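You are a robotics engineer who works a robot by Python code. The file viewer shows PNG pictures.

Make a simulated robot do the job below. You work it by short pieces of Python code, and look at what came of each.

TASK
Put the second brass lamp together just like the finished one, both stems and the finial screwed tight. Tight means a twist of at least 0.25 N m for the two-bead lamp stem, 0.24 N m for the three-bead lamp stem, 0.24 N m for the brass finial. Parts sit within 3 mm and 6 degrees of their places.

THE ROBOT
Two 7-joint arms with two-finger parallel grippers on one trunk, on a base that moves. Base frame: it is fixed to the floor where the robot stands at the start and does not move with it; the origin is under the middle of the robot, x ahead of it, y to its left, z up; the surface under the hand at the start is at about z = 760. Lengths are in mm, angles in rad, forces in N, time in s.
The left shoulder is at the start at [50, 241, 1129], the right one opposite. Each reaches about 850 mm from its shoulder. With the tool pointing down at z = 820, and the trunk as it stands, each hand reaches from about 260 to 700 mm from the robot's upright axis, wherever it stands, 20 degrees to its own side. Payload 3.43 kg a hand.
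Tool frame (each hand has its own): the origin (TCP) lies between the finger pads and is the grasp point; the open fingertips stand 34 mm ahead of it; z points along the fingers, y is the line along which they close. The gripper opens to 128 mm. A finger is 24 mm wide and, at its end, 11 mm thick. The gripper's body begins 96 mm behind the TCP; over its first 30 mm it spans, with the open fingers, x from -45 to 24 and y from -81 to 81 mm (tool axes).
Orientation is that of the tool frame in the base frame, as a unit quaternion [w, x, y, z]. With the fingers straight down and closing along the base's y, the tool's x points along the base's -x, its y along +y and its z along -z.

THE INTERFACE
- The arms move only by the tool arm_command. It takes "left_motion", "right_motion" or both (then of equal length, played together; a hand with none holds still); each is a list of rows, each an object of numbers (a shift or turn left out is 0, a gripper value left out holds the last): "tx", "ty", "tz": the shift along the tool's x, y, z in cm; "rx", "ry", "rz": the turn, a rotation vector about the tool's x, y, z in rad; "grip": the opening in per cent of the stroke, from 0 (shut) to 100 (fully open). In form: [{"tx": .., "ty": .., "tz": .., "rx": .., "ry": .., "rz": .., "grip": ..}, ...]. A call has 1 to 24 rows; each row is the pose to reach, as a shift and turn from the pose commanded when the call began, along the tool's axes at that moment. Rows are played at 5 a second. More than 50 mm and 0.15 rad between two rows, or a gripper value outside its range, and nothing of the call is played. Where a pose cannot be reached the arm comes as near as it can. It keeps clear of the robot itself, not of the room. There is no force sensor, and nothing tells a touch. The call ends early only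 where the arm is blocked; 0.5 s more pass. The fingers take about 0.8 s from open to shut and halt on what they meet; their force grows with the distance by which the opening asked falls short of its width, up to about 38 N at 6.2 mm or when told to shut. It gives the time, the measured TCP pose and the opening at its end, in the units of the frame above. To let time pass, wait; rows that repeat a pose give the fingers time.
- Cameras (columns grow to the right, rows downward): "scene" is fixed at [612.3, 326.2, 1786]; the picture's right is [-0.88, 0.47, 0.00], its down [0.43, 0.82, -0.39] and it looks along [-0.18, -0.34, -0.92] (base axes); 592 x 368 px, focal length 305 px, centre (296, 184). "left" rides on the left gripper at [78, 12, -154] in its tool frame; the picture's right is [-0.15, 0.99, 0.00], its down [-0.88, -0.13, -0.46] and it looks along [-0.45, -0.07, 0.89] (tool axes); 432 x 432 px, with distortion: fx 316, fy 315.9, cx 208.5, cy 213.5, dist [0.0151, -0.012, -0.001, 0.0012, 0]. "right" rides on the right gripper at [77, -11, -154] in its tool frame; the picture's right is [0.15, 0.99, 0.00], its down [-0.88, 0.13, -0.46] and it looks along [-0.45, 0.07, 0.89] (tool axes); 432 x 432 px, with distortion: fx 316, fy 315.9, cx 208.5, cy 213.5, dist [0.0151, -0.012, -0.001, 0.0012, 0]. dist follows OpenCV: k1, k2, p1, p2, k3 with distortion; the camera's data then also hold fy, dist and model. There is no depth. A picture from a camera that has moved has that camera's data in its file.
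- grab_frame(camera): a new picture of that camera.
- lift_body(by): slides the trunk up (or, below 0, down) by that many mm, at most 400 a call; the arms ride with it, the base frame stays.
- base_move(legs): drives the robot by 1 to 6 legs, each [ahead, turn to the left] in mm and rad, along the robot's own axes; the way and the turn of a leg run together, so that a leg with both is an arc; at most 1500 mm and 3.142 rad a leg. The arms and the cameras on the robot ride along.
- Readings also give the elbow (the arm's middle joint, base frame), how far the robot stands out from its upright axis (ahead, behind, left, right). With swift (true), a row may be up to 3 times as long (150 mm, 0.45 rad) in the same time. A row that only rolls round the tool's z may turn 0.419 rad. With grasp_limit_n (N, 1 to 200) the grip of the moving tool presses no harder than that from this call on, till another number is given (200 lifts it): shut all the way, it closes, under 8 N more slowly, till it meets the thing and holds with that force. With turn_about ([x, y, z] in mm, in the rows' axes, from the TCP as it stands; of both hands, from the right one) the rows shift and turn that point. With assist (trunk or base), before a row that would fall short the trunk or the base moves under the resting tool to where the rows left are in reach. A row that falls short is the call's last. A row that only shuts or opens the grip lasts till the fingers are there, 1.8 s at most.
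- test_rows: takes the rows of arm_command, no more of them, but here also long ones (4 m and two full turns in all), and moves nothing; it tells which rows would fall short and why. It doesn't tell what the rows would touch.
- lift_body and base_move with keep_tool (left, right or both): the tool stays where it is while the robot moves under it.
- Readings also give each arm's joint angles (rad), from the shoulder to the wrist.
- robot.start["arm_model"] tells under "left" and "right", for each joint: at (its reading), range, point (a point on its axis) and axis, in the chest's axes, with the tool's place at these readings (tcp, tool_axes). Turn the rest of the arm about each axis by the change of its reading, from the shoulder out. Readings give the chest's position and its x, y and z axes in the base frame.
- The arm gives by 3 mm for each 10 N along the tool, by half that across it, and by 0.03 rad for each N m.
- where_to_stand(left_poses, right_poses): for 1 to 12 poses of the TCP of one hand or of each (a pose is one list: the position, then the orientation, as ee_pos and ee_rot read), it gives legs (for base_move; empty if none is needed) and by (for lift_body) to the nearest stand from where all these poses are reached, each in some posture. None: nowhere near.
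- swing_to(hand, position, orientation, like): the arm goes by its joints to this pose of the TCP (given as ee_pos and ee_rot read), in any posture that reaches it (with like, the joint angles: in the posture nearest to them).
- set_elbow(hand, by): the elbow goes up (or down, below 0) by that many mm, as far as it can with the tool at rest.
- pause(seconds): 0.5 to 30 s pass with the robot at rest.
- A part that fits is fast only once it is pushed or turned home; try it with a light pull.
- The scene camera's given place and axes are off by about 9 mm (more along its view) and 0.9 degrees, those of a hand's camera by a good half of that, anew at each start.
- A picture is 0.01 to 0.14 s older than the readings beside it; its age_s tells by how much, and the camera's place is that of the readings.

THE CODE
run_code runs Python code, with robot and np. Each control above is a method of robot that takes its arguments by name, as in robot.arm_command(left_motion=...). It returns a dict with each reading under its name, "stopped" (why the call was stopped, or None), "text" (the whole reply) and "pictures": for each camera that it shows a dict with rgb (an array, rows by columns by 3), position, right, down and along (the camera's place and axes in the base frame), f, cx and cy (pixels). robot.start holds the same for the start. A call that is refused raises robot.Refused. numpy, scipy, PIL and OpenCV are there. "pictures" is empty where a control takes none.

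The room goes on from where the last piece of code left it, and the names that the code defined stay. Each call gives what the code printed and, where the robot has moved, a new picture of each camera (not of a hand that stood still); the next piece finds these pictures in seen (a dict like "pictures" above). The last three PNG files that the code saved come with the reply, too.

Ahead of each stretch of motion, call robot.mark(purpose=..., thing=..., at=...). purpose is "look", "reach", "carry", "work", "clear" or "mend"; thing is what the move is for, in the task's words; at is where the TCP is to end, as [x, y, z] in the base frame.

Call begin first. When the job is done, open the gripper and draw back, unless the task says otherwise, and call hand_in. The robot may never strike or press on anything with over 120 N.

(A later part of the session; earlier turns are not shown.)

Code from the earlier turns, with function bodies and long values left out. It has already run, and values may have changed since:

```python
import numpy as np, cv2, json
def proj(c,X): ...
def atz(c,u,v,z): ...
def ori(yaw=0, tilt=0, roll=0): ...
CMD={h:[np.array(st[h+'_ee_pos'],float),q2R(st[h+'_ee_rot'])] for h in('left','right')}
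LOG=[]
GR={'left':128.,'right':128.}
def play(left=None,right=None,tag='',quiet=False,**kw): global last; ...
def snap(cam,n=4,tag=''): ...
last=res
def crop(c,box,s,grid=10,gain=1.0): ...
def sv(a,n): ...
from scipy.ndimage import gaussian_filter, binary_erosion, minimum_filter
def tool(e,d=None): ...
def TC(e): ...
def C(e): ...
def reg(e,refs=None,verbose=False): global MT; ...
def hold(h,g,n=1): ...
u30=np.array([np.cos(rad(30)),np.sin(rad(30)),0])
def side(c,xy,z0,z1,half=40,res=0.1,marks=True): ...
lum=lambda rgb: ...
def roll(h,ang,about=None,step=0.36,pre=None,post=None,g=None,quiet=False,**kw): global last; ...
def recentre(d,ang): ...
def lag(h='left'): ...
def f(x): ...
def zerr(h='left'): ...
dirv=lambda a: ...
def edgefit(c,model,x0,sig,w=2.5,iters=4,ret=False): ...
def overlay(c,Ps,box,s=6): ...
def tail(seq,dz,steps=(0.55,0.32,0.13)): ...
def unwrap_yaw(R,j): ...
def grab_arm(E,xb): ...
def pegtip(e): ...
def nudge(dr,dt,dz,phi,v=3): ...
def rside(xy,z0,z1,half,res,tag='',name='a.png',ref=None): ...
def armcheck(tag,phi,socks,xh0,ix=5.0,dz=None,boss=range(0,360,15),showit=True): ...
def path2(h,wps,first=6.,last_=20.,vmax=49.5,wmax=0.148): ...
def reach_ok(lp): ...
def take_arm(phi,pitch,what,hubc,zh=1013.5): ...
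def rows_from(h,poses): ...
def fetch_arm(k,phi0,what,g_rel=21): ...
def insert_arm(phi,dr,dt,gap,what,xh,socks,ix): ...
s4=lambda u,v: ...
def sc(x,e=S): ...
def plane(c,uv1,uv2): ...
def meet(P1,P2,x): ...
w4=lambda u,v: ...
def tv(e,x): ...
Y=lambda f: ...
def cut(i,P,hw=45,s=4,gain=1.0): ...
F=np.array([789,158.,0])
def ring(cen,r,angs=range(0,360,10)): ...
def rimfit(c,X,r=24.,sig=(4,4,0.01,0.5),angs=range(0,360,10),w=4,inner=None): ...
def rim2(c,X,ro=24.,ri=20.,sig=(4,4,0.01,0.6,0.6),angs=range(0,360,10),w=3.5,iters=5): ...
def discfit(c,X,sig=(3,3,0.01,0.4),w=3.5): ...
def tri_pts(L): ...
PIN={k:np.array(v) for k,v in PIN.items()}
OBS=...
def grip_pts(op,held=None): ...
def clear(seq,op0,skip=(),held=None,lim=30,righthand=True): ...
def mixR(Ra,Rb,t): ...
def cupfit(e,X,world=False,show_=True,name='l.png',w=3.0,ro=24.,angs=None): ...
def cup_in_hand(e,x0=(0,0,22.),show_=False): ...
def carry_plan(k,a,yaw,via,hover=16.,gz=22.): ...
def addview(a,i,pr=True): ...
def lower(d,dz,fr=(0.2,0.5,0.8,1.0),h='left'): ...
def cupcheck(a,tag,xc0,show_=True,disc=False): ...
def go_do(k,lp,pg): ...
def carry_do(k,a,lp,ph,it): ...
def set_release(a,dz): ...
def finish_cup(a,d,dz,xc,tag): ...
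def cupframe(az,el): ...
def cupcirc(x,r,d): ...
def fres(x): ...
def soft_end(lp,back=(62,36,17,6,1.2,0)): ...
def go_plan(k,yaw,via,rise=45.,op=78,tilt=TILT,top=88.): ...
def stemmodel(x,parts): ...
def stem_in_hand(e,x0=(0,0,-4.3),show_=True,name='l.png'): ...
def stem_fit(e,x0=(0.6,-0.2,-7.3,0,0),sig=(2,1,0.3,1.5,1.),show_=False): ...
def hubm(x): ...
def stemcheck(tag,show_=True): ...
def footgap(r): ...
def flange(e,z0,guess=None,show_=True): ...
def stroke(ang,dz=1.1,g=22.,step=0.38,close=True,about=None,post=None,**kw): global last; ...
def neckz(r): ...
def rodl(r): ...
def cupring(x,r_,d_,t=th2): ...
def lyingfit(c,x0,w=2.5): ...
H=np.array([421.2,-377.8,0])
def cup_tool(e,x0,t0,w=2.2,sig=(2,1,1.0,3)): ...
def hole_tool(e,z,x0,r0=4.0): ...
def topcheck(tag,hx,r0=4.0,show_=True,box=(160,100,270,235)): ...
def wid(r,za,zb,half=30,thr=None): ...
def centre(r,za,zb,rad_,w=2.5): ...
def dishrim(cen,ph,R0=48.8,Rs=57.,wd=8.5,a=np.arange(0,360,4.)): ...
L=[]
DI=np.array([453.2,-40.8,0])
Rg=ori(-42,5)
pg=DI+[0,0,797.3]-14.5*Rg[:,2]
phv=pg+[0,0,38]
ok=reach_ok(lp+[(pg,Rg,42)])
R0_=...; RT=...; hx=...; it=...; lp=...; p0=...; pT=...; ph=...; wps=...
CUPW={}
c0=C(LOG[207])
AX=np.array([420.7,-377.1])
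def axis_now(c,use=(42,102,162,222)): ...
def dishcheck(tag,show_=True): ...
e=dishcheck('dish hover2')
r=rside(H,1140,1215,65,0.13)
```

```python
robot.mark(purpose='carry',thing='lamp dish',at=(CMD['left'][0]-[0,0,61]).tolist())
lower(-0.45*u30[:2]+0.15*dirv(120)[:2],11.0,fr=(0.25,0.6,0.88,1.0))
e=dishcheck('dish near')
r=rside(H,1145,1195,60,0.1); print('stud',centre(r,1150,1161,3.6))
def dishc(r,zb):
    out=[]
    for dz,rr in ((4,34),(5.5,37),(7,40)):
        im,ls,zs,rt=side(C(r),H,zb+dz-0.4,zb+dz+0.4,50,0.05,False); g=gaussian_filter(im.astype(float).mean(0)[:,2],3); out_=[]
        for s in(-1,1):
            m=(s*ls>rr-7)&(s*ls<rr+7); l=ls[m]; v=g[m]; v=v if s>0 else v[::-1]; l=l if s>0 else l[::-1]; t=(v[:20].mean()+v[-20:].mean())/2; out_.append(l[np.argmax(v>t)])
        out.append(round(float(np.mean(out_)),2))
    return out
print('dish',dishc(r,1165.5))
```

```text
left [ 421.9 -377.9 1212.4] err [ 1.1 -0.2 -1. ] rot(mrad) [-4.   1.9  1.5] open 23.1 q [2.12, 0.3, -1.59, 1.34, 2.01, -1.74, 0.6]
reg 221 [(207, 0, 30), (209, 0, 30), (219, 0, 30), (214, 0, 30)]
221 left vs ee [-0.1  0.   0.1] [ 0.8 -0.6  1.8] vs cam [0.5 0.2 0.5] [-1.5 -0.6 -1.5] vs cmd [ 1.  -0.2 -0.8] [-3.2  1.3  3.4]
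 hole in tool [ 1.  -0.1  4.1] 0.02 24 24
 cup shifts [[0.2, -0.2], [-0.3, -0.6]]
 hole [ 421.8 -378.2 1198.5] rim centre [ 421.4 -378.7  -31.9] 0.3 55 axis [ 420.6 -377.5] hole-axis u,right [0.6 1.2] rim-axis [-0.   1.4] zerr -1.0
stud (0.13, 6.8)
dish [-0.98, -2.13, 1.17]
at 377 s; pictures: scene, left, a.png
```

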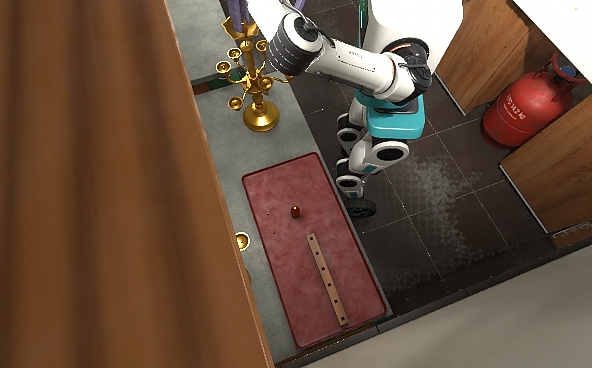

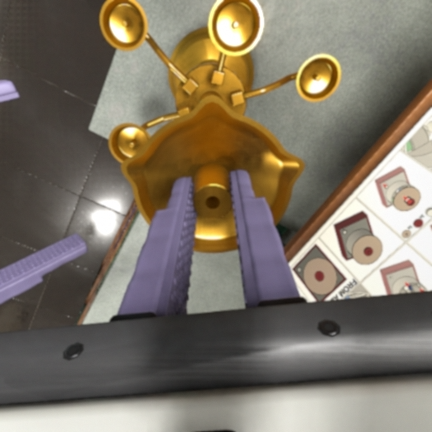

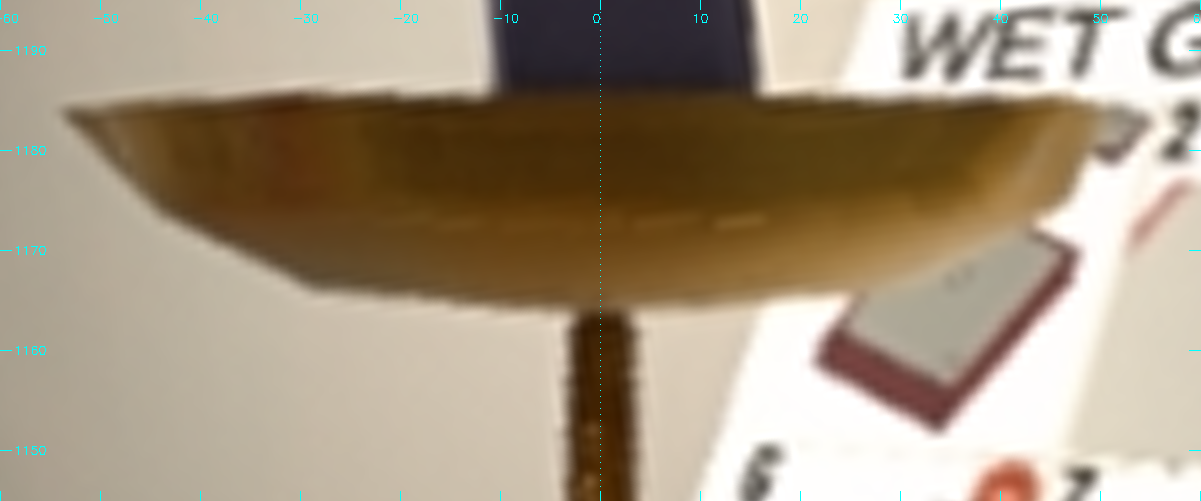

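```python
lower(-0.35*u30[:2]+0.45*dirv(120)[:2],6.0,fr=(0.15,0.5,0.85,1.0))
r=rside(H,1140,1190,60,0.1); print('zerr',zerr(),'stud',centre(r,1145,1155,3.6))
e=dishcheck('dish on')
```

```text
left [ 420.9 -377.9 1207. ] err [ 0.6 -0.5 -0.4] rot(mrad) [-3.1  3.7  3.2] open 23.1 q [2.12, 0.3, -1.6, 1.36, 2.01, -1.74, 0.61]
zerr -0.3648600230571901 stud (0.15, 6.9)
reg 224 [(209, 0, 30), (207, 0, 30), (221, 0, 30), (219, 0, 30)]
224 left vs ee [-0.2  0.8  0.3] [-0.2 -1.8  0.3] vs cam [0.6 0.2 0.3] [-1.3  0.1  1.4] vs cmd [ 0.4  0.3 -0. ] [-3.3  1.9  3.6]
 hole in tool [ 1.  -0.1  4.1] 0.09 24 24
 cup shifts [[0.0, -0.0], [-0.4, -0.4]]
 hole [ 420.7 -377.5 1193.3] rim centre [ 420.2 -377.9  -32. ] 0.43 59 axis [ 420.5 -377.3] hole-axis u,right [0.1 0.2] rim-axis [-0.5  0.3] zerr -0.4
at 378 s; pictures: scene, left, a.png
```

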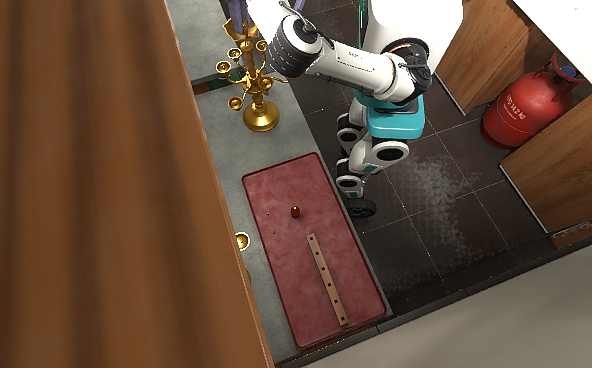

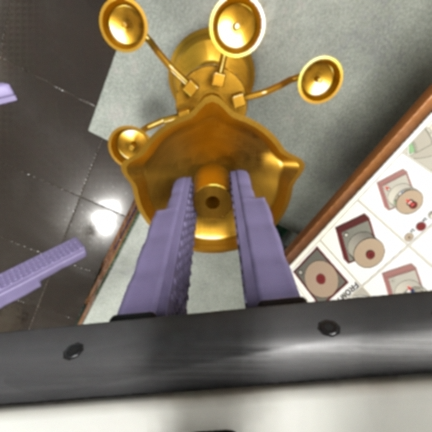

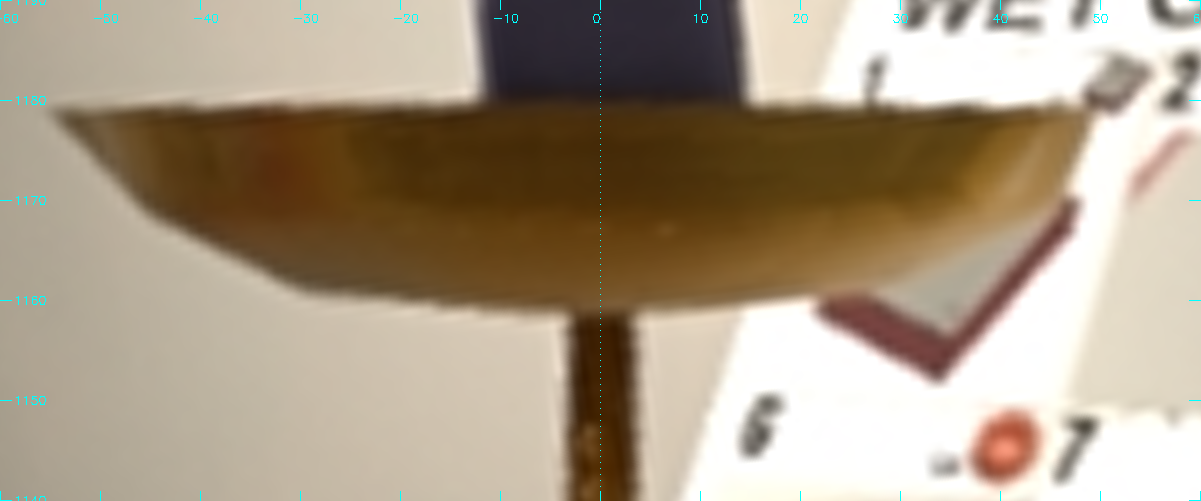

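```python
lower((0.1,0),44.6,fr=(0.08,0.25,0.47,0.69,0.87,0.97,1.0))
r=rside(H,1085,1180,65,0.13); print('zerr',zerr())
e=snap('left',4,'dish home'); c=reg(e); pT,RT=tool(e); print('boss top',pT+RT@hx)
FI=np.array([490.5,52.3,0]); sv(np.hstack([side(C(LOG[202]),FI,755,850,25,0.1),side(C(LOG[3]),F,1145,1240,25,0.1)]),'b.png')
```

```text
left [ 421.7 -378.6 1166.5] err [ 1.3 -1.2  3.7] rot(mrad) [-4.1  1.9  3.3] open 23.1 q [2.07, 0.33, -1.64, 1.45, 1.98, -1.65, 0.64]
zerr 3.735139976942719
reg 226 [(214, 0, 30), (209, 0, 30), (207, 0, 30), (224, 0, 30)]
226 left vs ee [-1.   0.8 -1.5] [-0.  -0.9 -0.1] vs cam [0.1 1.1 0.2] [-0.5  0.4 -0.6] vs cmd [ 0.3 -0.3  2.3] [-4.1  1.1  3.1]
boss top [ 420.6 -378.1 1151. ]
at 380 s; pictures: scene, left, a.png, b.png
```

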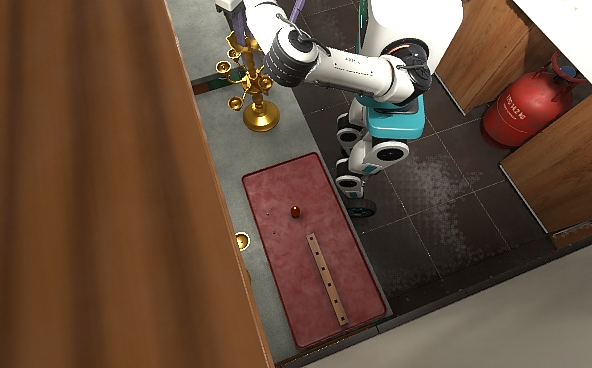

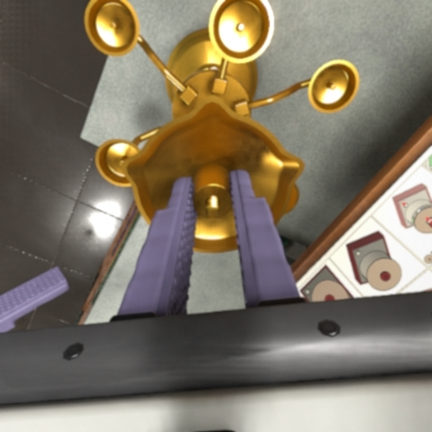

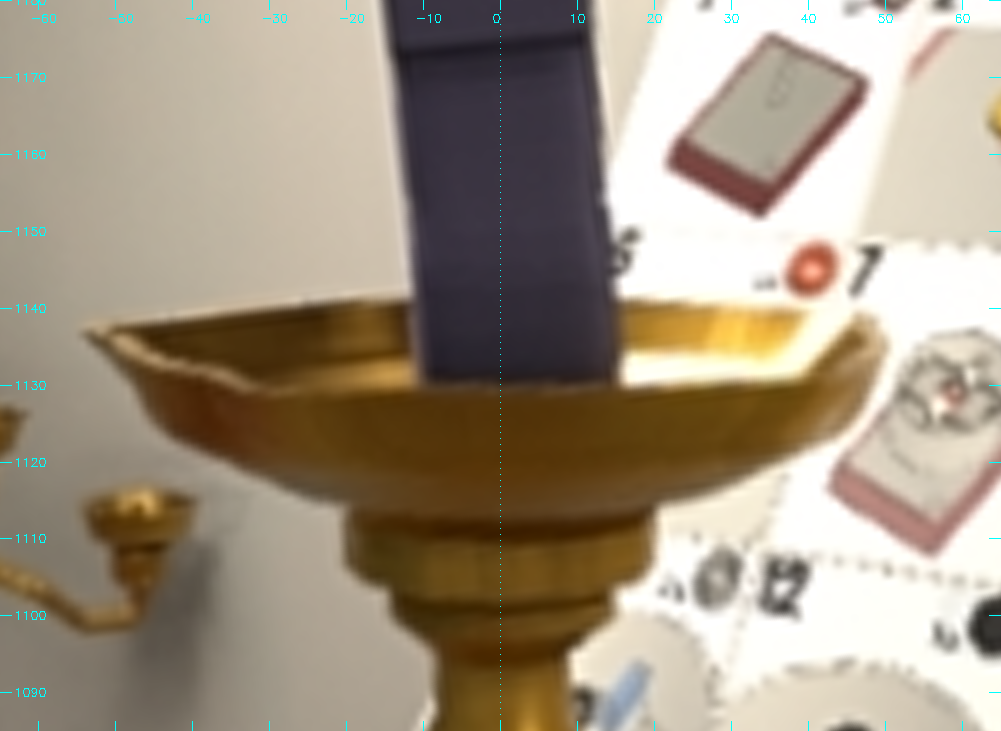

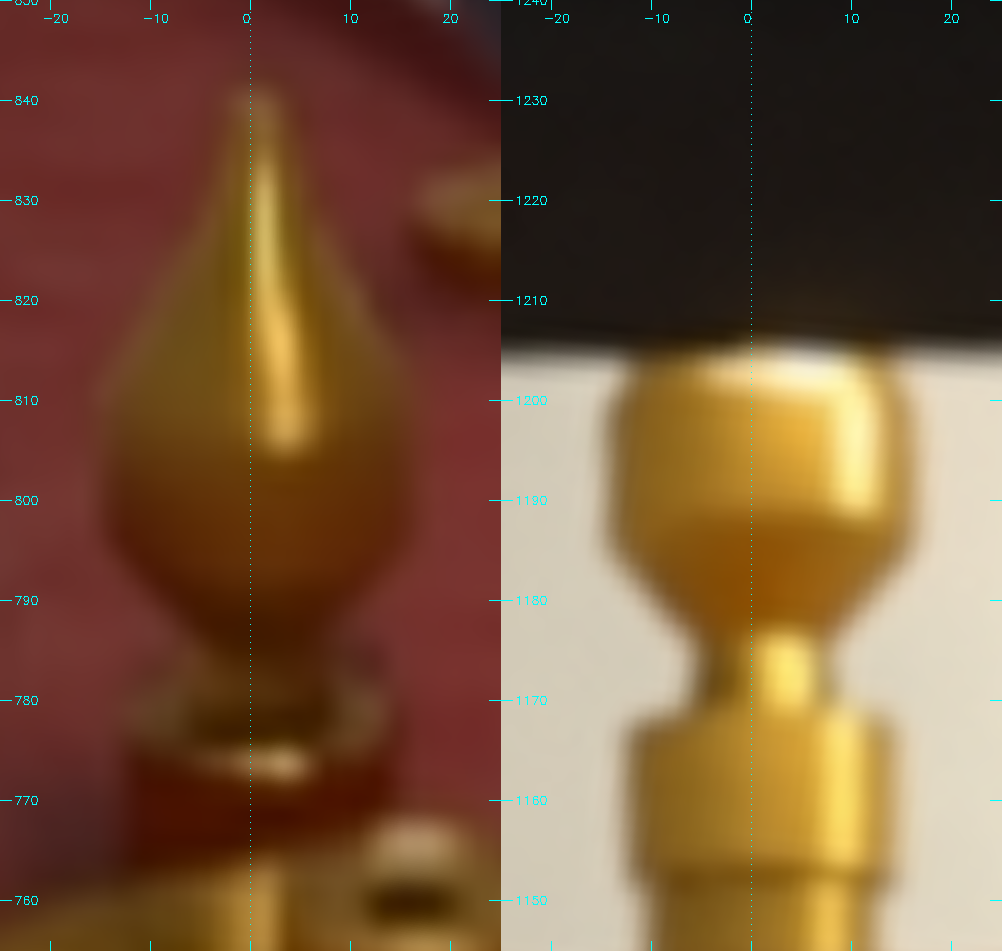

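```python
ims=[]; L=[]
for i in (165,166,215,217):
    cc=C(LOG[i]); u,v=proj(cc,np.array([[490.5,52.3,841.]]))[0]; uu,vv=int(np.clip(u,25,407)),int(np.clip(v,25,407))
    ims.append(overlay(cc,[(np.array([[490.5,52.3,841.]]),(0,255,255)),(ring([490.5,52.3,811.5],15.25)[0],(0,255,0))],(uu-50,max(vv-50,0),uu+25,max(vv-50,0)+90),4))
sv(np.hstack(ims),'b.png')
for i in (165,215):
    cc=C(LOG[i]); x,mad,n1,n2=edgefit(cc,lambda x:ring([x[0],x[1],841.],x[2],range(0,360,30)),[490.5,52.3,2.2],[2,2,.5],w=2.5); print(i,np.round(x,1),mad,n1); L.append((cc,np.array([x[0],x[1],841.])))
print(tri_pts(L))
```

```text
165 [491.1  52.5   2.3] 0.01863986116845075 12
215 [491.6  52.7   2.1] 0.08994769820869133 12
(array([491.1,  52.6, 841.7]), array([0.1, 0.1]))
at 380 s; pictures: b.png
```

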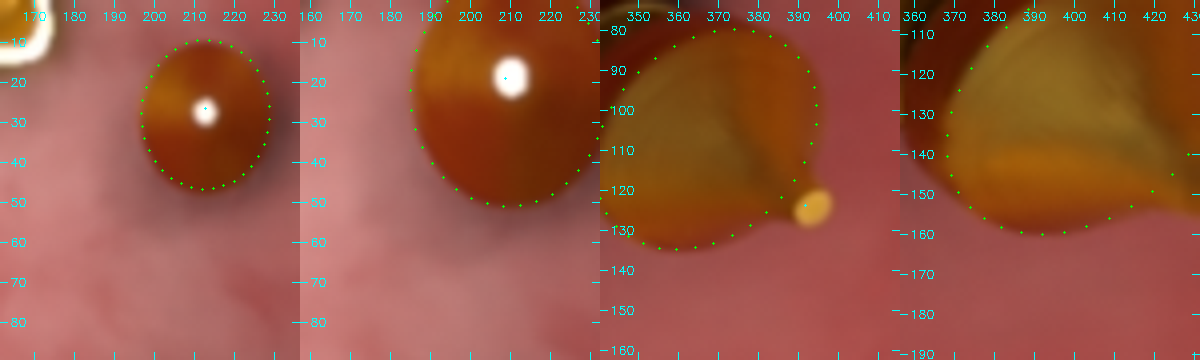

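```python
FI=np.array([491.0,52.6,0]); OBS['dish2']=(H[0],H[1],59,1116,1137); OBS['boss2']=(H[0],H[1],11.5,1116,1151)
p0,R0_=CMD['left']; Rg=ori(25); pg=FI+[0,0,815.]; phv=FI+[0,0,885.]
rel=[(p0+[0,0,3.2],R0_,None),(p0+[0,0,3.2],R0_,40)]
save=[CMD['left'][0].copy(),CMD['left'][1].copy()],GR['left']; CMD['left']=[p0+[0,0,3.2],R0_]; GR['left']=40
wps=[(p0+[0,0,30],R0_,40),(p0+45*dirv(112)+[0,0,48],R0_,46),(np.array([425,-200,1160.]),mixR(R0_,Rg,0.35),52),(np.array([482,25,965.]),mixR(R0_,Rg,0.97),52),(phv+[0,0,20],Rg,52),(phv,Rg,52)]
lp=path2('left',wps); clear(lp,40,lim=40); CMD['left'],GR['left']=save; ok=reach_ok(lp+[(pg,Rg,52)])
for x in lp: print(np.round(x[0]),end='')
```

```text
rows 17 gaps {'finial': (37, 16), 'stem3': (35, 0), 'stud3': (15, 1), 'finial2': (29, 16), 'finial3': (24, 16), 'collar2': (22, 0), 'dish2': (1, 0), 'boss2': (8, 0)}
[ 420. -377. 1172.][ 420. -377. 1191.][ 404. -339. 1211.][ 406. -299. 1205.][ 412. -260. 1191.][ 420. -223. 1172.][ 428. -185. 1152.][ 436. -146. 1128.][ 446. -107. 1101.][ 455.  -69. 1070.][ 465.  -34. 1037.][ 474.   -2. 1001.][482.  26. 964.][490.  50. 922.][491.  53. 898.][491.  53. 889.][491.  53. 885.]
at 380 s; pictures: scene
```

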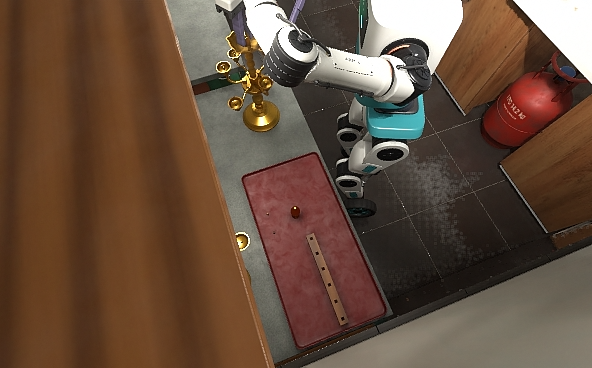

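```python
if ok:
    robot.mark(purpose='clear',thing='lamp dish',at=(p0+[0,0,30]).tolist())
    play(left=rel)
    robot.mark(purpose='reach',thing='brass finial',at=pg.tolist())
    play(left=lp)
    e=snap('left',5,'finial hover'); c=reg(e); pT,RT=tool(e)
    x,mad,n1,n2=edgefit(c,lambda x:ring([x[0],x[1],841.6],x[2],range(0,360,30)),[491,52.6,2.2],[2,2,.5],w=3); print(np.round(x,1),mad,n1); L.append((c,np.array([x[0],x[1],841.6]))); print(tri_pts(L))
    xb,mad,n1,n2=edgefit(c,lambda x:ring([x[0],x[1],811.],x[2],list(range(25+20,25+110,8))+list(range(25-108,25-19,8))),[491,52.6,15.25],[2,2,.3],w=3); print(np.round(xb,1),mad,n1)
    print('move',np.array([x[0],x[1],815])-pT)
    sv(overlay(c,[(ring([x[0],x[1],841.6],x[2],range(0,360,30))[0],(0,255,255)),(ring([xb[0],xb[1],811],xb[2])[0],(0,255,0)),(ring([x[0],x[1],764],13.3,range(115,296,10))[0],(255,0,255))],(160,115,265,225),7),'l.png')
    r=rside(H,1085,1180,65,0.13)
```

```text
left [ 421.2 -378.5 1167.2] err [ 0.8 -1.1  1.2] rot(mrad) [-3.4 -0.8  3.4] open 40.5 q [2.07, 0.33, -1.64, 1.45, 1.98, -1.65, 0.64]
left [492.1  52.7 884.2] err [ 1.1  0.1 -0.8] rot(mrad) [-1.3  5.9  1.2] open 51.3 q [1.84, 1.7, -2.11, 2.07, 1.41, -1.35, 1.38]
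reg 227 [(165, 0, 13), (165, 1, 14), (9, 0, 13), (9, 1, 7), (166, 0, 8), (166, 1, 12), (2, 1, 4)]
227 left vs ee [0.  0.8 1.2] [-1.1 -0.9  1.1] vs cam [-0.  -0.5  1. ] [-0.   0.  -1.6] vs cmd [1.1 0.9 0.4] [-2.4  4.9  2.4]
[490.6  53.6   2.2] 0.0570543552954908 12
(array([491. ,  52.9, 841.7]), array([0.4, 0.3, 0.8]))
[490.6  53.6  15.6] 0.0705771310568394 24
move [ -1.5   0.1 -70.4]
at 384 s; pictures: scene, left, l.png, a.png
```

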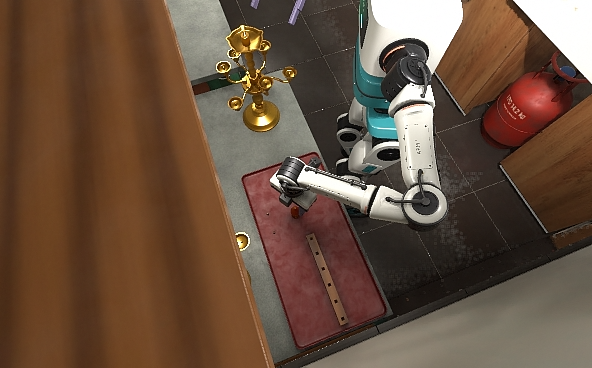

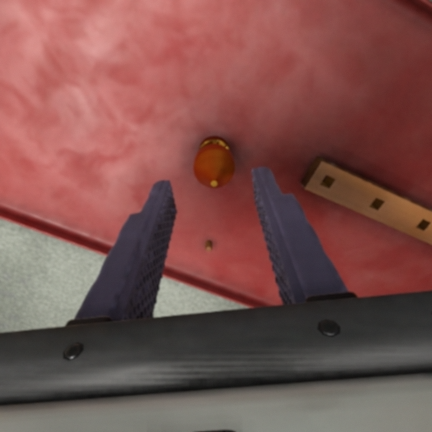

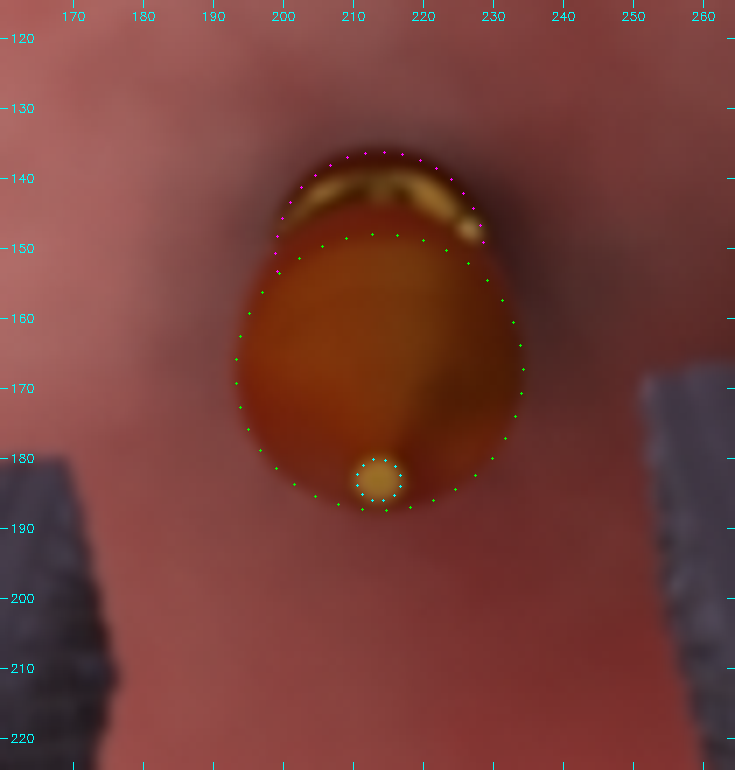

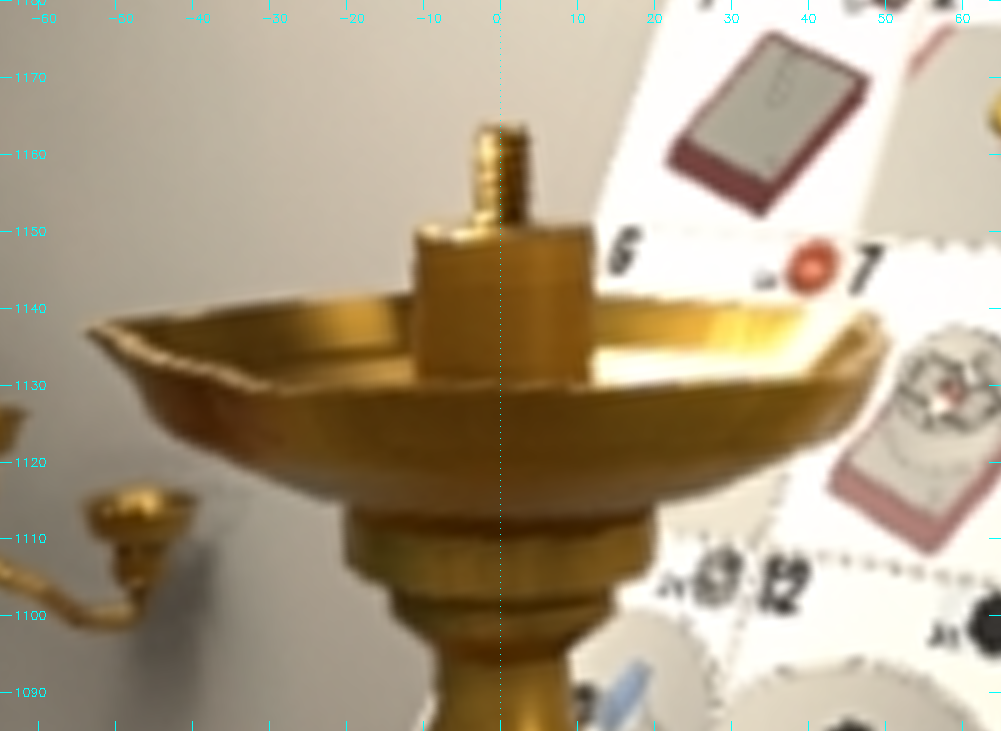

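```python
lower((-1.1,0.2),70.,fr=(0.12,0.38,0.66,0.87,0.97,1.0))
e=snap('left',5,'finial pre'); c=reg(e); pT,RT=tool(e); it=(np.array([490.6,53.6,841.6])-pT)@RT; print(it)
def tip_tool(e,z,x0):
    x,mad,n1,n2=edgefit(TC(e),lambda x:ring([x[0],x[1],z],x[2],range(0,360,24)),[x0[0],x0[1],2.2],[3,3,.3],w=4); print(' tip in tool',np.round(x,2),round(mad,2),n1,n2); return np.array([x[0],x[1],z])
tp=tip_tool(e,it[2],it)
xo=edgefit(TC(e),lambda x:ring([x[0],x[1],it[2]+77.6],13.3,range(-60,61,8)),it[:2],[2,2],w=2); print('foot',xo)
sv(overlay(TC(e),[(ring(tp,2.2,range(0,360,30))[0],(0,255,255)),(ring([*xo[0],it[2]+77.6],13.3,range(-80,81,8))[0],(255,0,255))],(160,140,265,260),7),'l.png')
```

```text
left [491.5  52.8 814.9] err [ 1.6 -0.  -0.1] rot(mrad) [-2.8  3.5  1.2] open 51.3 q [1.7, 1.6, -2.23, 1.98, 1.34, -1.09, 1.43]
reg 229 [(227, 1, 30), (165, 1, 3)]
229 left vs ee [-1.6 -0.3 -0.9] [-0.8 -0.6  0. ] vs cam [ 0.3 -0.6  2.1] [-0.5  0.4 -0.8] vs cmd [ 0.  -0.3 -1. ] [-3.7  2.9  1.3]
[ -1.    0.6 -27.7]
 tip in tool [-0.2  0.4  1.9] 0.13 14 15
foot (array([-0.3,  0.5]), 0.09224171403566307, 16, 16)
at 386 s; pictures: scene, left, l.png
```

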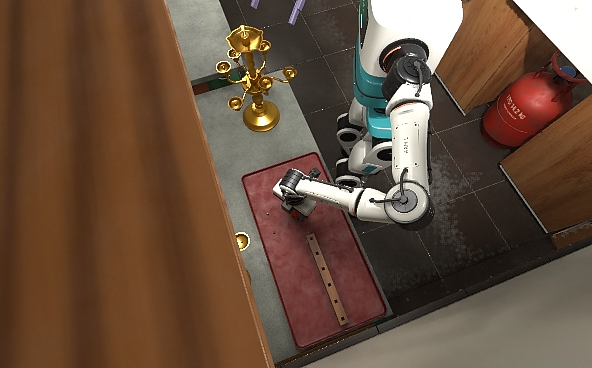

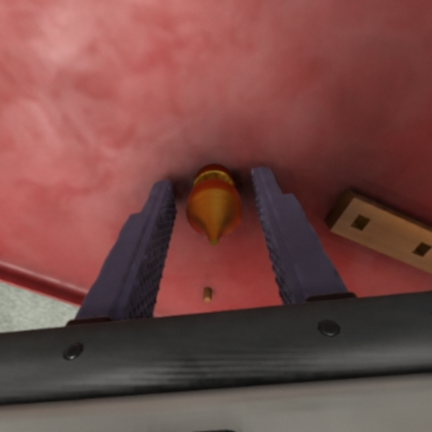

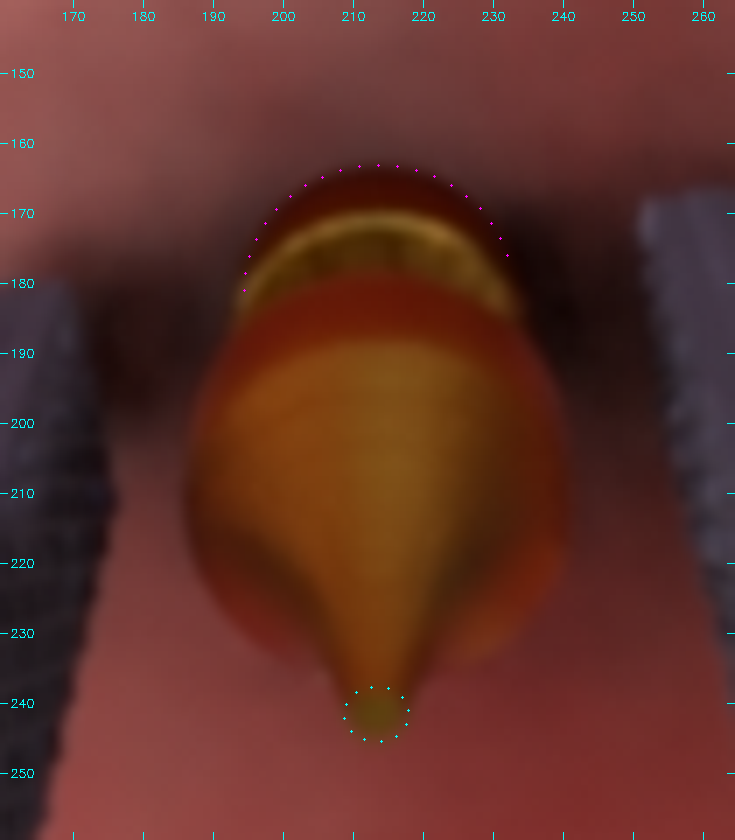

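```python
play(left=hold('left',23))
def fin_tool(e,zf=49.9,x0=(-0.2,0)):
    tp=tip_tool(e,zf-77.6,x0); xo,mad,n1,n2=edgefit(TC(e),lambda x:ring([x[0],x[1],zf],13.3,range(-64,65,8)),x0,[2,2],w=2); print(' foot in tool',np.round(xo,2),round(mad,2),n1,n2); return tp,np.array([*xo,zf])
e=snap('left',5,'finial held'); tp,ft=fin_tool(e)
p0,R0_=CMD['left']; Rl=ori(56); AXW=np.array([420.7,-377.6,0]); ph=AXW+[0,0,1176.5]-Rl@ft
wps=[(p0+[0,0,42],R0_,None),(np.array([482,15,975.]),mixR(R0_,Rl,0.1),None),(np.array([462,-110,1140.]),mixR(R0_,Rl,0.5),None),(np.array([437,-275,1238.]),Rl,None),(ph+[1,6,16],Rl,None),(ph,Rl,None)]
lp=path2('left',wps); clear(lp[1:],30,skip=('finial','finial2','finial3'),held=(ft,[(13.3,0),(15,40)]),lim=45); ok=reach_ok(lp); print(ok,len(lp),last['left_opening'])
if ok and 27<last['left_opening']<32:
    robot.mark(purpose='carry',thing='brass finial',at=ph.tolist())
    play(left=lp)
    for k in('finial','finial2','finial3'): OBS.pop(k)
    def fincheck(tag,show_=True):
        e=snap('left',5,tag); c=reg(e); pT,RT=tool(e); tp,ft=fin_tool(e); fw=pT+RT@ft
        yw=np.degrees(np.arctan2(-RT[1,0],-RT[0,0])); a=np.arange(yw+180-115,yw+180+116,4.)
        xr,mad,n1,n2=edgefit(c,lambda x:dishrim([x[0],x[1],1135.5],x[2],50.4,58.2,a=a),[AXW[0],AXW[1],-32],[2,2,4],w=2.5,iters=5)
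        print(' foot',np.round(fw,1),'dish',np.round(xr,1),round(mad,2),n1,n2,'foot-dish u,right',np.round([(fw[:2]-xr[:2])@u30[:2],(fw[:2]-xr[:2])@dirv(-60)[:2]],2),'zerr %.1f'%zerr())
        if show_: sv(overlay(c,[(dishrim([xr[0],xr[1],1135.5],xr[2],50.4,58.2,a=a)[0],(0,255,0)),(pT+ring(ft,13.3,range(-80,81,8))[0]@RT.T,(255,0,255)),(ring([xr[0],xr[1],1150],11.5,np.arange(yw+100,yw+261,10))[0],(0,255,255))],(130,75,295,255),5),'l.png')
        return e,fw,xr
    e,fw,xr=fincheck('finial hover2')
    r=rside(H,1140,1205,30,0.08); print('stud',centre(r,1153,1161,3.6),'foot',centre(r,1180,1188,13.3))
```

```text
left [491.4  52.9 814.7] err [ 1.5  0.1 -0.3] rot(mrad) [-2.8  3.5  1.2] open 30.7 q [1.7, 1.6, -2.23, 1.98, 1.34, -1.09, 1.43]
 tip in tool [-0.4 -0.1  2. ] 0.1 15 15
 foot in tool [-0.4 -0. ] 0.0 15 17
  rows 17 gaps {'stud3': (14, 16), 'dish2': (40, 16), 'boss2': (26, 16)}
True 18 30.7
left [ 420.1 -378.  1226.3] err [-0.3 -0.1 -0.1] rot(mrad) [-1.8 -0.9  3.6] open 30.7 q [2.23, 0.21, -1.76, 1.19, 2.18, -1.77, 2.52]
reg 231 [(60, 0, 30), (168, 0, 30), (168, 1, 5), (170, 0, 30), (170, 1, 5), (172, 0, 30), (172, 1, 4)]
231 left vs ee [ 0.4  0.7 -0.4] [ 1.5 -1.4  0.8] vs cam [ 0.  -1.1 -0.2] [ 1.2 -1.8 -0.1] vs cmd [ 0.1  0.6 -0.5] [-0.3 -2.4  4.4]
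 tip in tool [-0.4 -0.1  2.1] 0.11 15 15
 foot in tool [-0.3 -0.1] 0.11 17 17
 foot [ 420.9 -377.1 1176. ] dish [ 421.4 -377.4  -31.8] 0.2 53 58 foot-dish u,right [-0.3 -0.5] zerr -0.1
stud (1.3, 4.9) foot (-0.25, 27.4)
at 391 s; pictures: scene, left, l.png, a.png
```

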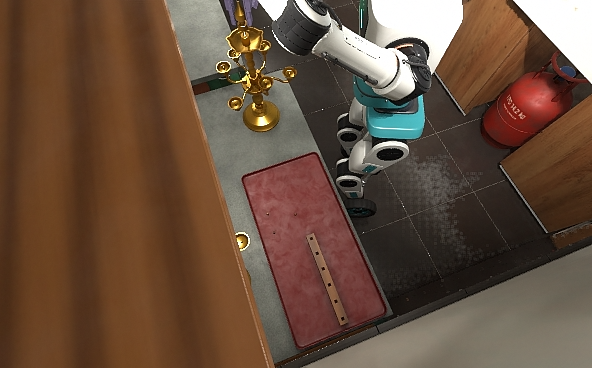

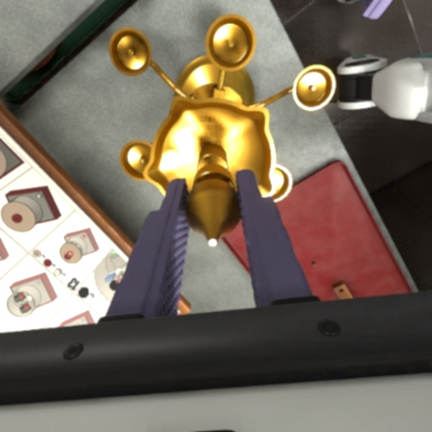

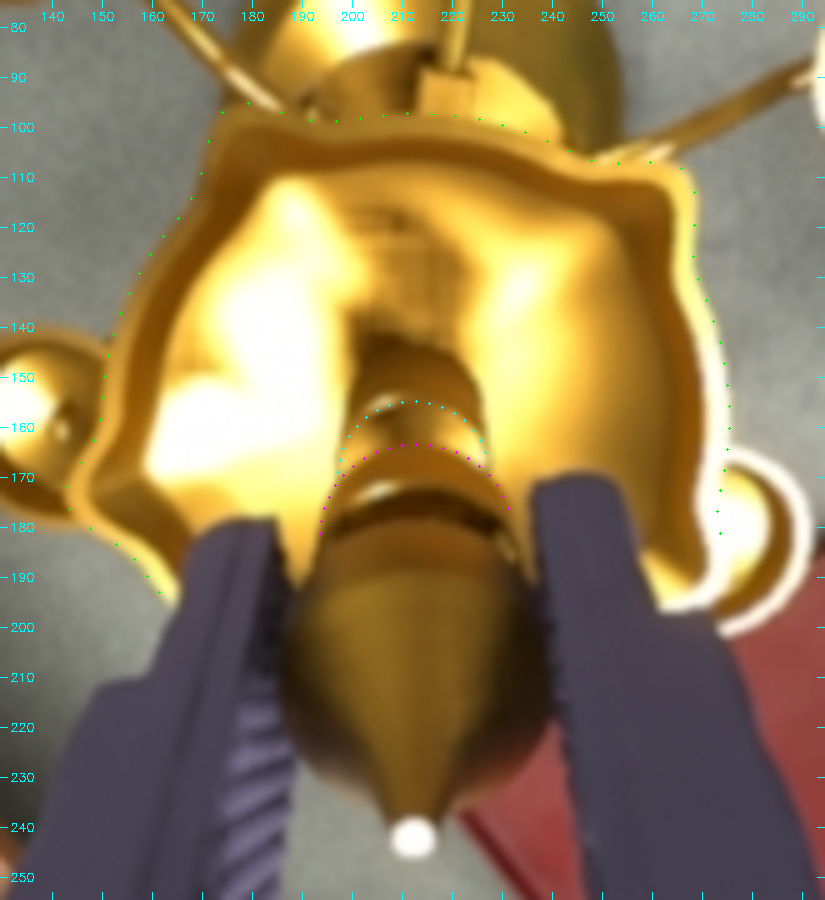

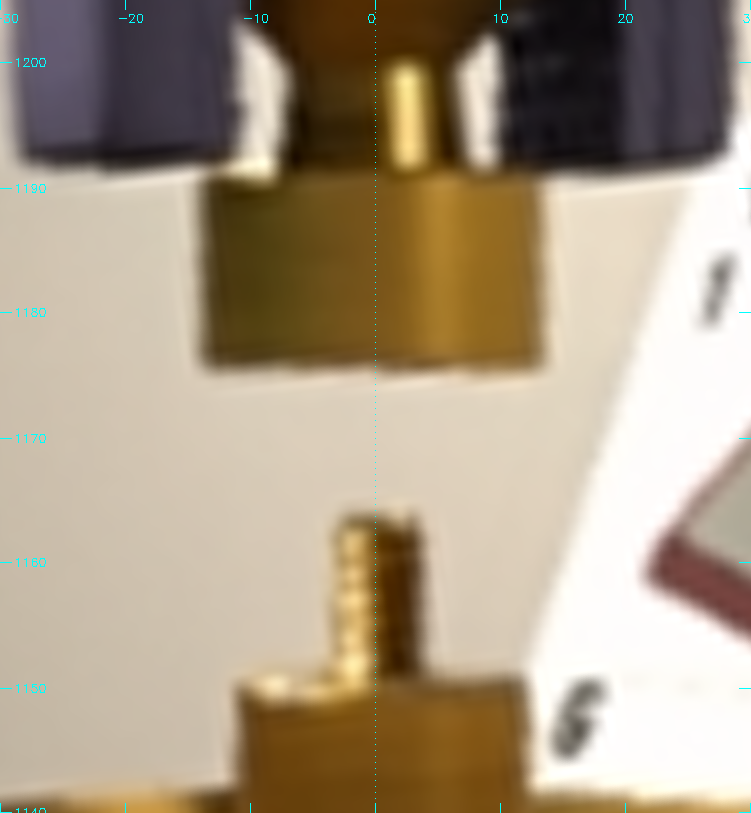

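```python
robot.mark(purpose='work',thing='brass finial',at=(CMD['left'][0]-[0,0,26]).tolist())
lower(0.15*dirv(-60)[:2]+0.1*u30[:2],14.8,fr=(0.25,0.55,0.8,0.94,1.0))
r=rside(H,1140,1195,30,0.08); print('zerr',zerr(),'foot',centre(r,1165,1173,13.3))
e,fw,xr=fincheck('finial on',show_=False)
```

```text
left [ 421.3 -377.9 1211.8] err [0.7 0.1 0.2] rot(mrad) [-1.8 -0.9  3.6] open 30.7 q [2.21, 0.22, -1.76, 1.23, 2.17, -1.74, 2.53]
zerr 0.1999999999998181 foot (0.33, 27.6)
reg 234 [(231, 0, 30), (231, 1, 12), (168, 0, 30), (168, 1, 8), (170, 0, 30), (170, 1, 8), (60, 0, 30)]
234 left vs ee [0.  0.  0.4] [1.  0.2 0.2] vs cam [-0.2 -1.8  0.5] [-1.3  1.2  0.1] vs cmd [0.7 0.1 0.6] [-0.8 -0.7  3.8]
 tip in tool [-0.4 -0.1  2.1] 0.1 15 15
 foot in tool [ 0.1 -0.2] 0.42 14 17
 foot [ 421.5 -378.1 1162.3] dish [ 421.9 -377.1  -31.7] 0.2 53 58 foot-dish u,right [-0.9  0.6] zerr 0.2
at 393 s; pictures: scene, left, a.png
```

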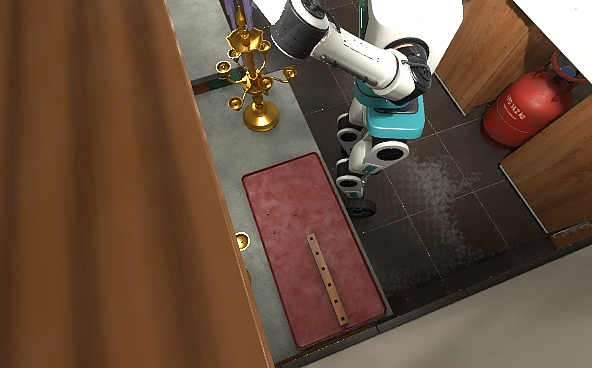

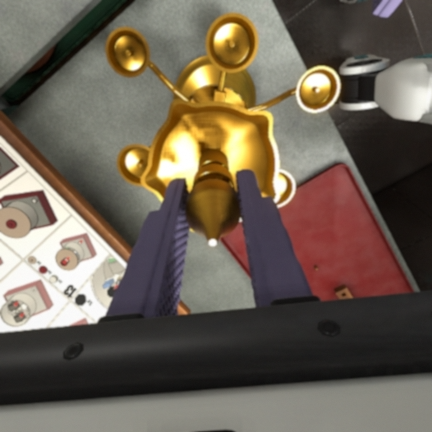

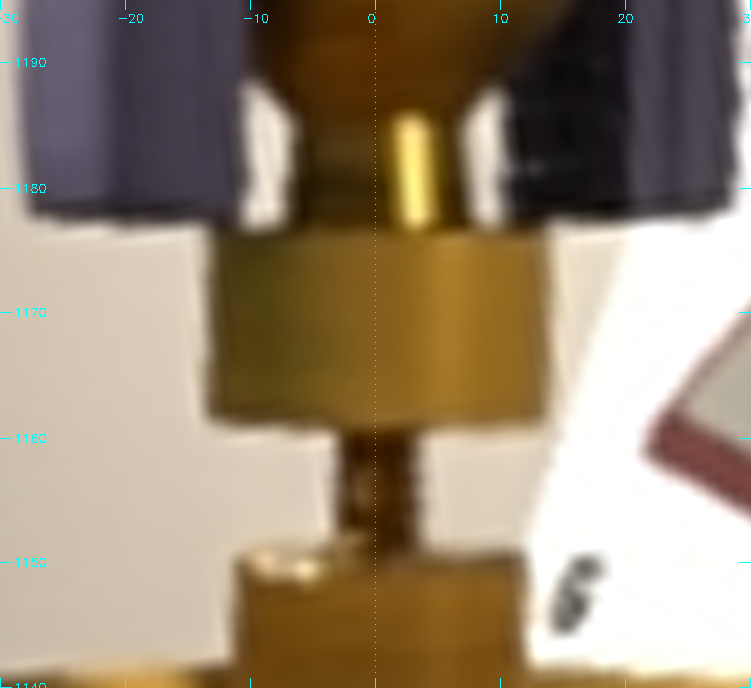

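```python
lower(0.15*u30[:2],8.0,fr=(0.35,0.7,0.92,1.0))
def finz(r):
    im,ls,zs,rt=side(C(r),H,1140,1185,20,0.1,False); g=im[...,2].astype(float); out=[]
    m=((ls>-12.7)&(ls<-11.7)); pf=gaussian_filter(g[:,m].mean(1),2); d=np.gradient(pf); k=(zs>1148)&(zs<1163); out.append(zs[k][np.argmax(d[k])])
    m=((ls>2)&(ls<4.5)); pf=gaussian_filter(lum(im)[:,m].mean(1),2); d=np.gradient(pf); k=(zs>1170)&(zs<1184); out.append(zs[k][np.argmax(d[k])])
    return np.round(out,1)
r=rside(H,1140,1195,30,0.08); print('zerr',zerr(),finz(r),last["left joints allow a turn about the tool's z of"],lag()); r0=r
```

```text
left [ 420.2 -379.3 1206.5] err [-0.5 -1.4  2.9] rot(mrad) [-0.8 -2.7  3.6] open 30.7 q [2.2, 0.23, -1.76, 1.25, 2.16, -1.73, 2.54]
zerr 2.8999999999998636 [1155.5 1179.7] [5.585, -0.873] 3.5892170098450022
at 394 s; pictures: scene, left, a.png
```

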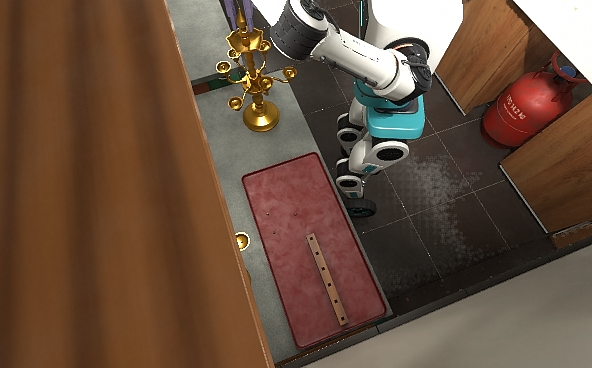

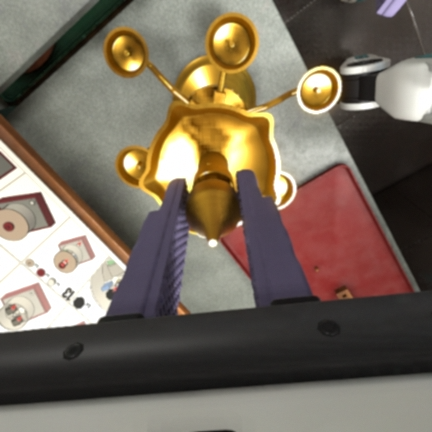

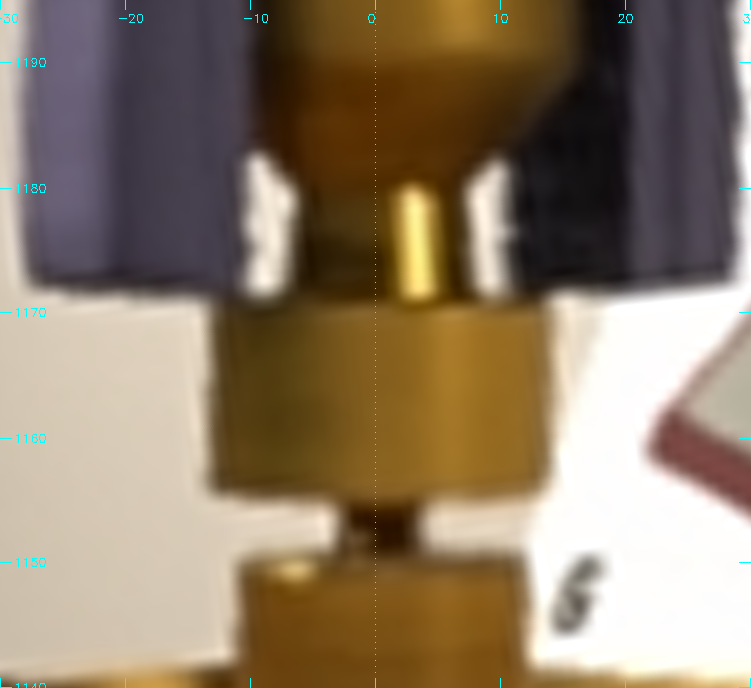

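```python
roll('left',5.35,about=(-0.3,-0.1,0),step=0.38); print('lag',lag())
r=rside(H,1140,1195,30,0.08); z1=finz(r); print(z1)
if z1[0]<1155.0:
    play(left=hold('left',44))
    e=snap('left',4,'finial free'); sv(crop(e,(170,160,255,260),6),'l.png')
    zt=1155.5-1.05+77.6-last['left_ee_pos'][2]; tp=tip_tool(e,-zt,(0,0)); print(zt)
```

```text
left [ 421.2 -378.3 1207.1] err [ 0.2 -0.2  3.5] rot(mrad) [ 3.3 -2.3  1.2] open 30.7 q [2.01, 0.23, -1.47, 1.25, 1.93, -1.89, -2.72]
lag 1.2165908991691288
[1154.1 1170. ]
left [ 420.8 -380.6 1203.2] err [-0.2 -2.5 -0.4] rot(mrad) [ 3.3 -2.3  1.2] open 43.9 q [2.01, 0.23, -1.47, 1.25, 1.93, -1.89, -2.72]
 tip in tool [-0.2  1.   1.1] 0.19 12 15
28.84999999999991
at 398 s; pictures: scene, left, a.png, l.png
```

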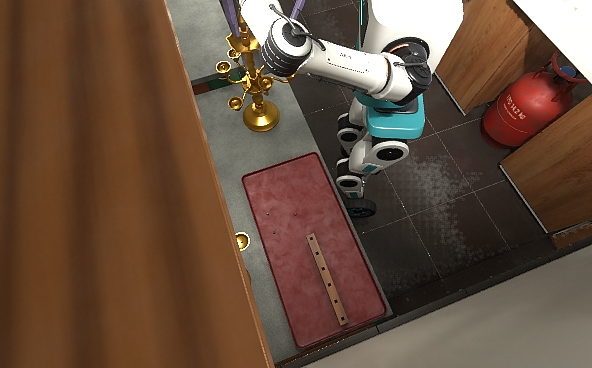

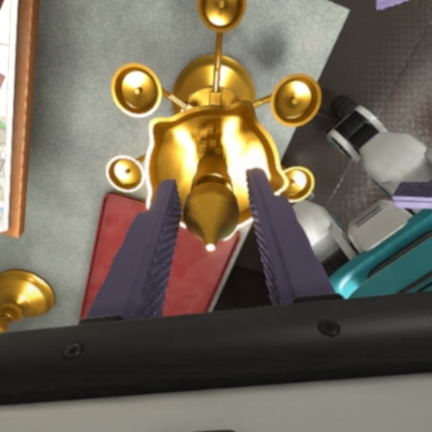

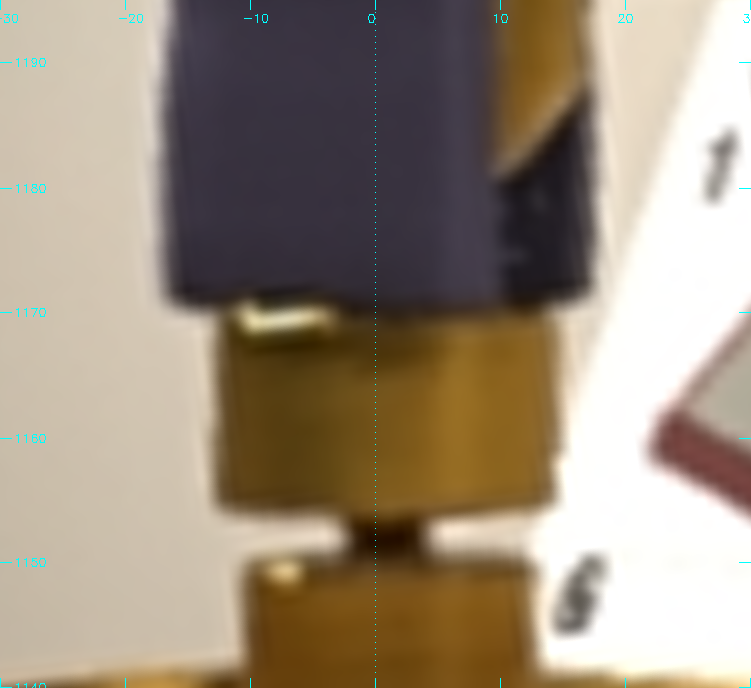

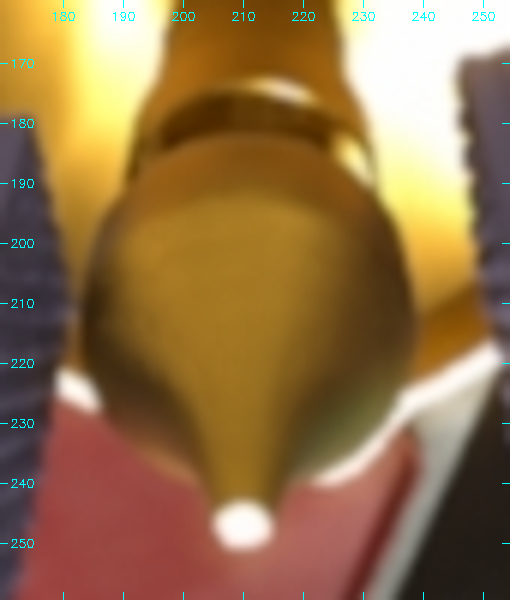

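```python
def tipblob(e,z):
    g=gaussian_filter(e['rgb'][...,2].astype(float),0.8); sub=g[232:256,202:222]; i,j=np.unravel_index(sub.argmax(),sub.shape); v,u=i+232,j+202
    w=np.clip(g[v-6:v+7,u-6:u+7]-0.6*g[v,u],0,None); yy,xx=np.mgrid[v-6:v+7,u-6:u+7]; u,v=(w*xx).sum()/w.sum(),(w*yy).sum()/w.sum()
    X=atz(TC(e),u,v,z); print(' tip px %.1f %.1f in tool'%(u,v),np.round(X,2)); return np.array([X[0],X[1],0])
d=tipblob(e,-29.7)
roll('left',-5.55,about=recentre(0.7*d,-5.55),step=0.41)
e=snap('left',4,'finial back'); d=tipblob(e,-29.2); sv(crop(e,(170,160,255,260),6),'l.png')
r=rside(H,1140,1195,30,0.08); print(finz(r))
if np.linalg.norm(d)<1.8:
    stroke(5.55,dz=0.8,g=23.,about=(0.5*d[0],0.3*d[1],0),grasp_limit_n=22)
    r=rside(H,1140,1195,30,0.08); print(finz(r))
```

```text
tip px 210.1 247.2 in tool [ -1.9  -1.3 -29.7]
left [ 421.8 -376.9 1204.8] err [ 0.4 -0.4  1.2] rot(mrad) [1.7 1.1 3.6] open 43.9 q [2.39, 0.16, -2.09, 1.25, 2.43, -1.57, 2.6]
 tip px 213.8 241.2 in tool [  0.9   0.8 -29.2]
[1154.5 1178.6]
left [ 420.3 -376.2 1202.6] err [-0.8  0.1 -0.2] rot(mrad) [ 1.2  1.6 -1.6] open 31.1 q [2.04, 0.25, -1.52, 1.26, 1.97, -1.86, -2.74]
 lag -1.6
[1153.  1177.7]
at 407 s; pictures: scene, left, l.png, a.png
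```

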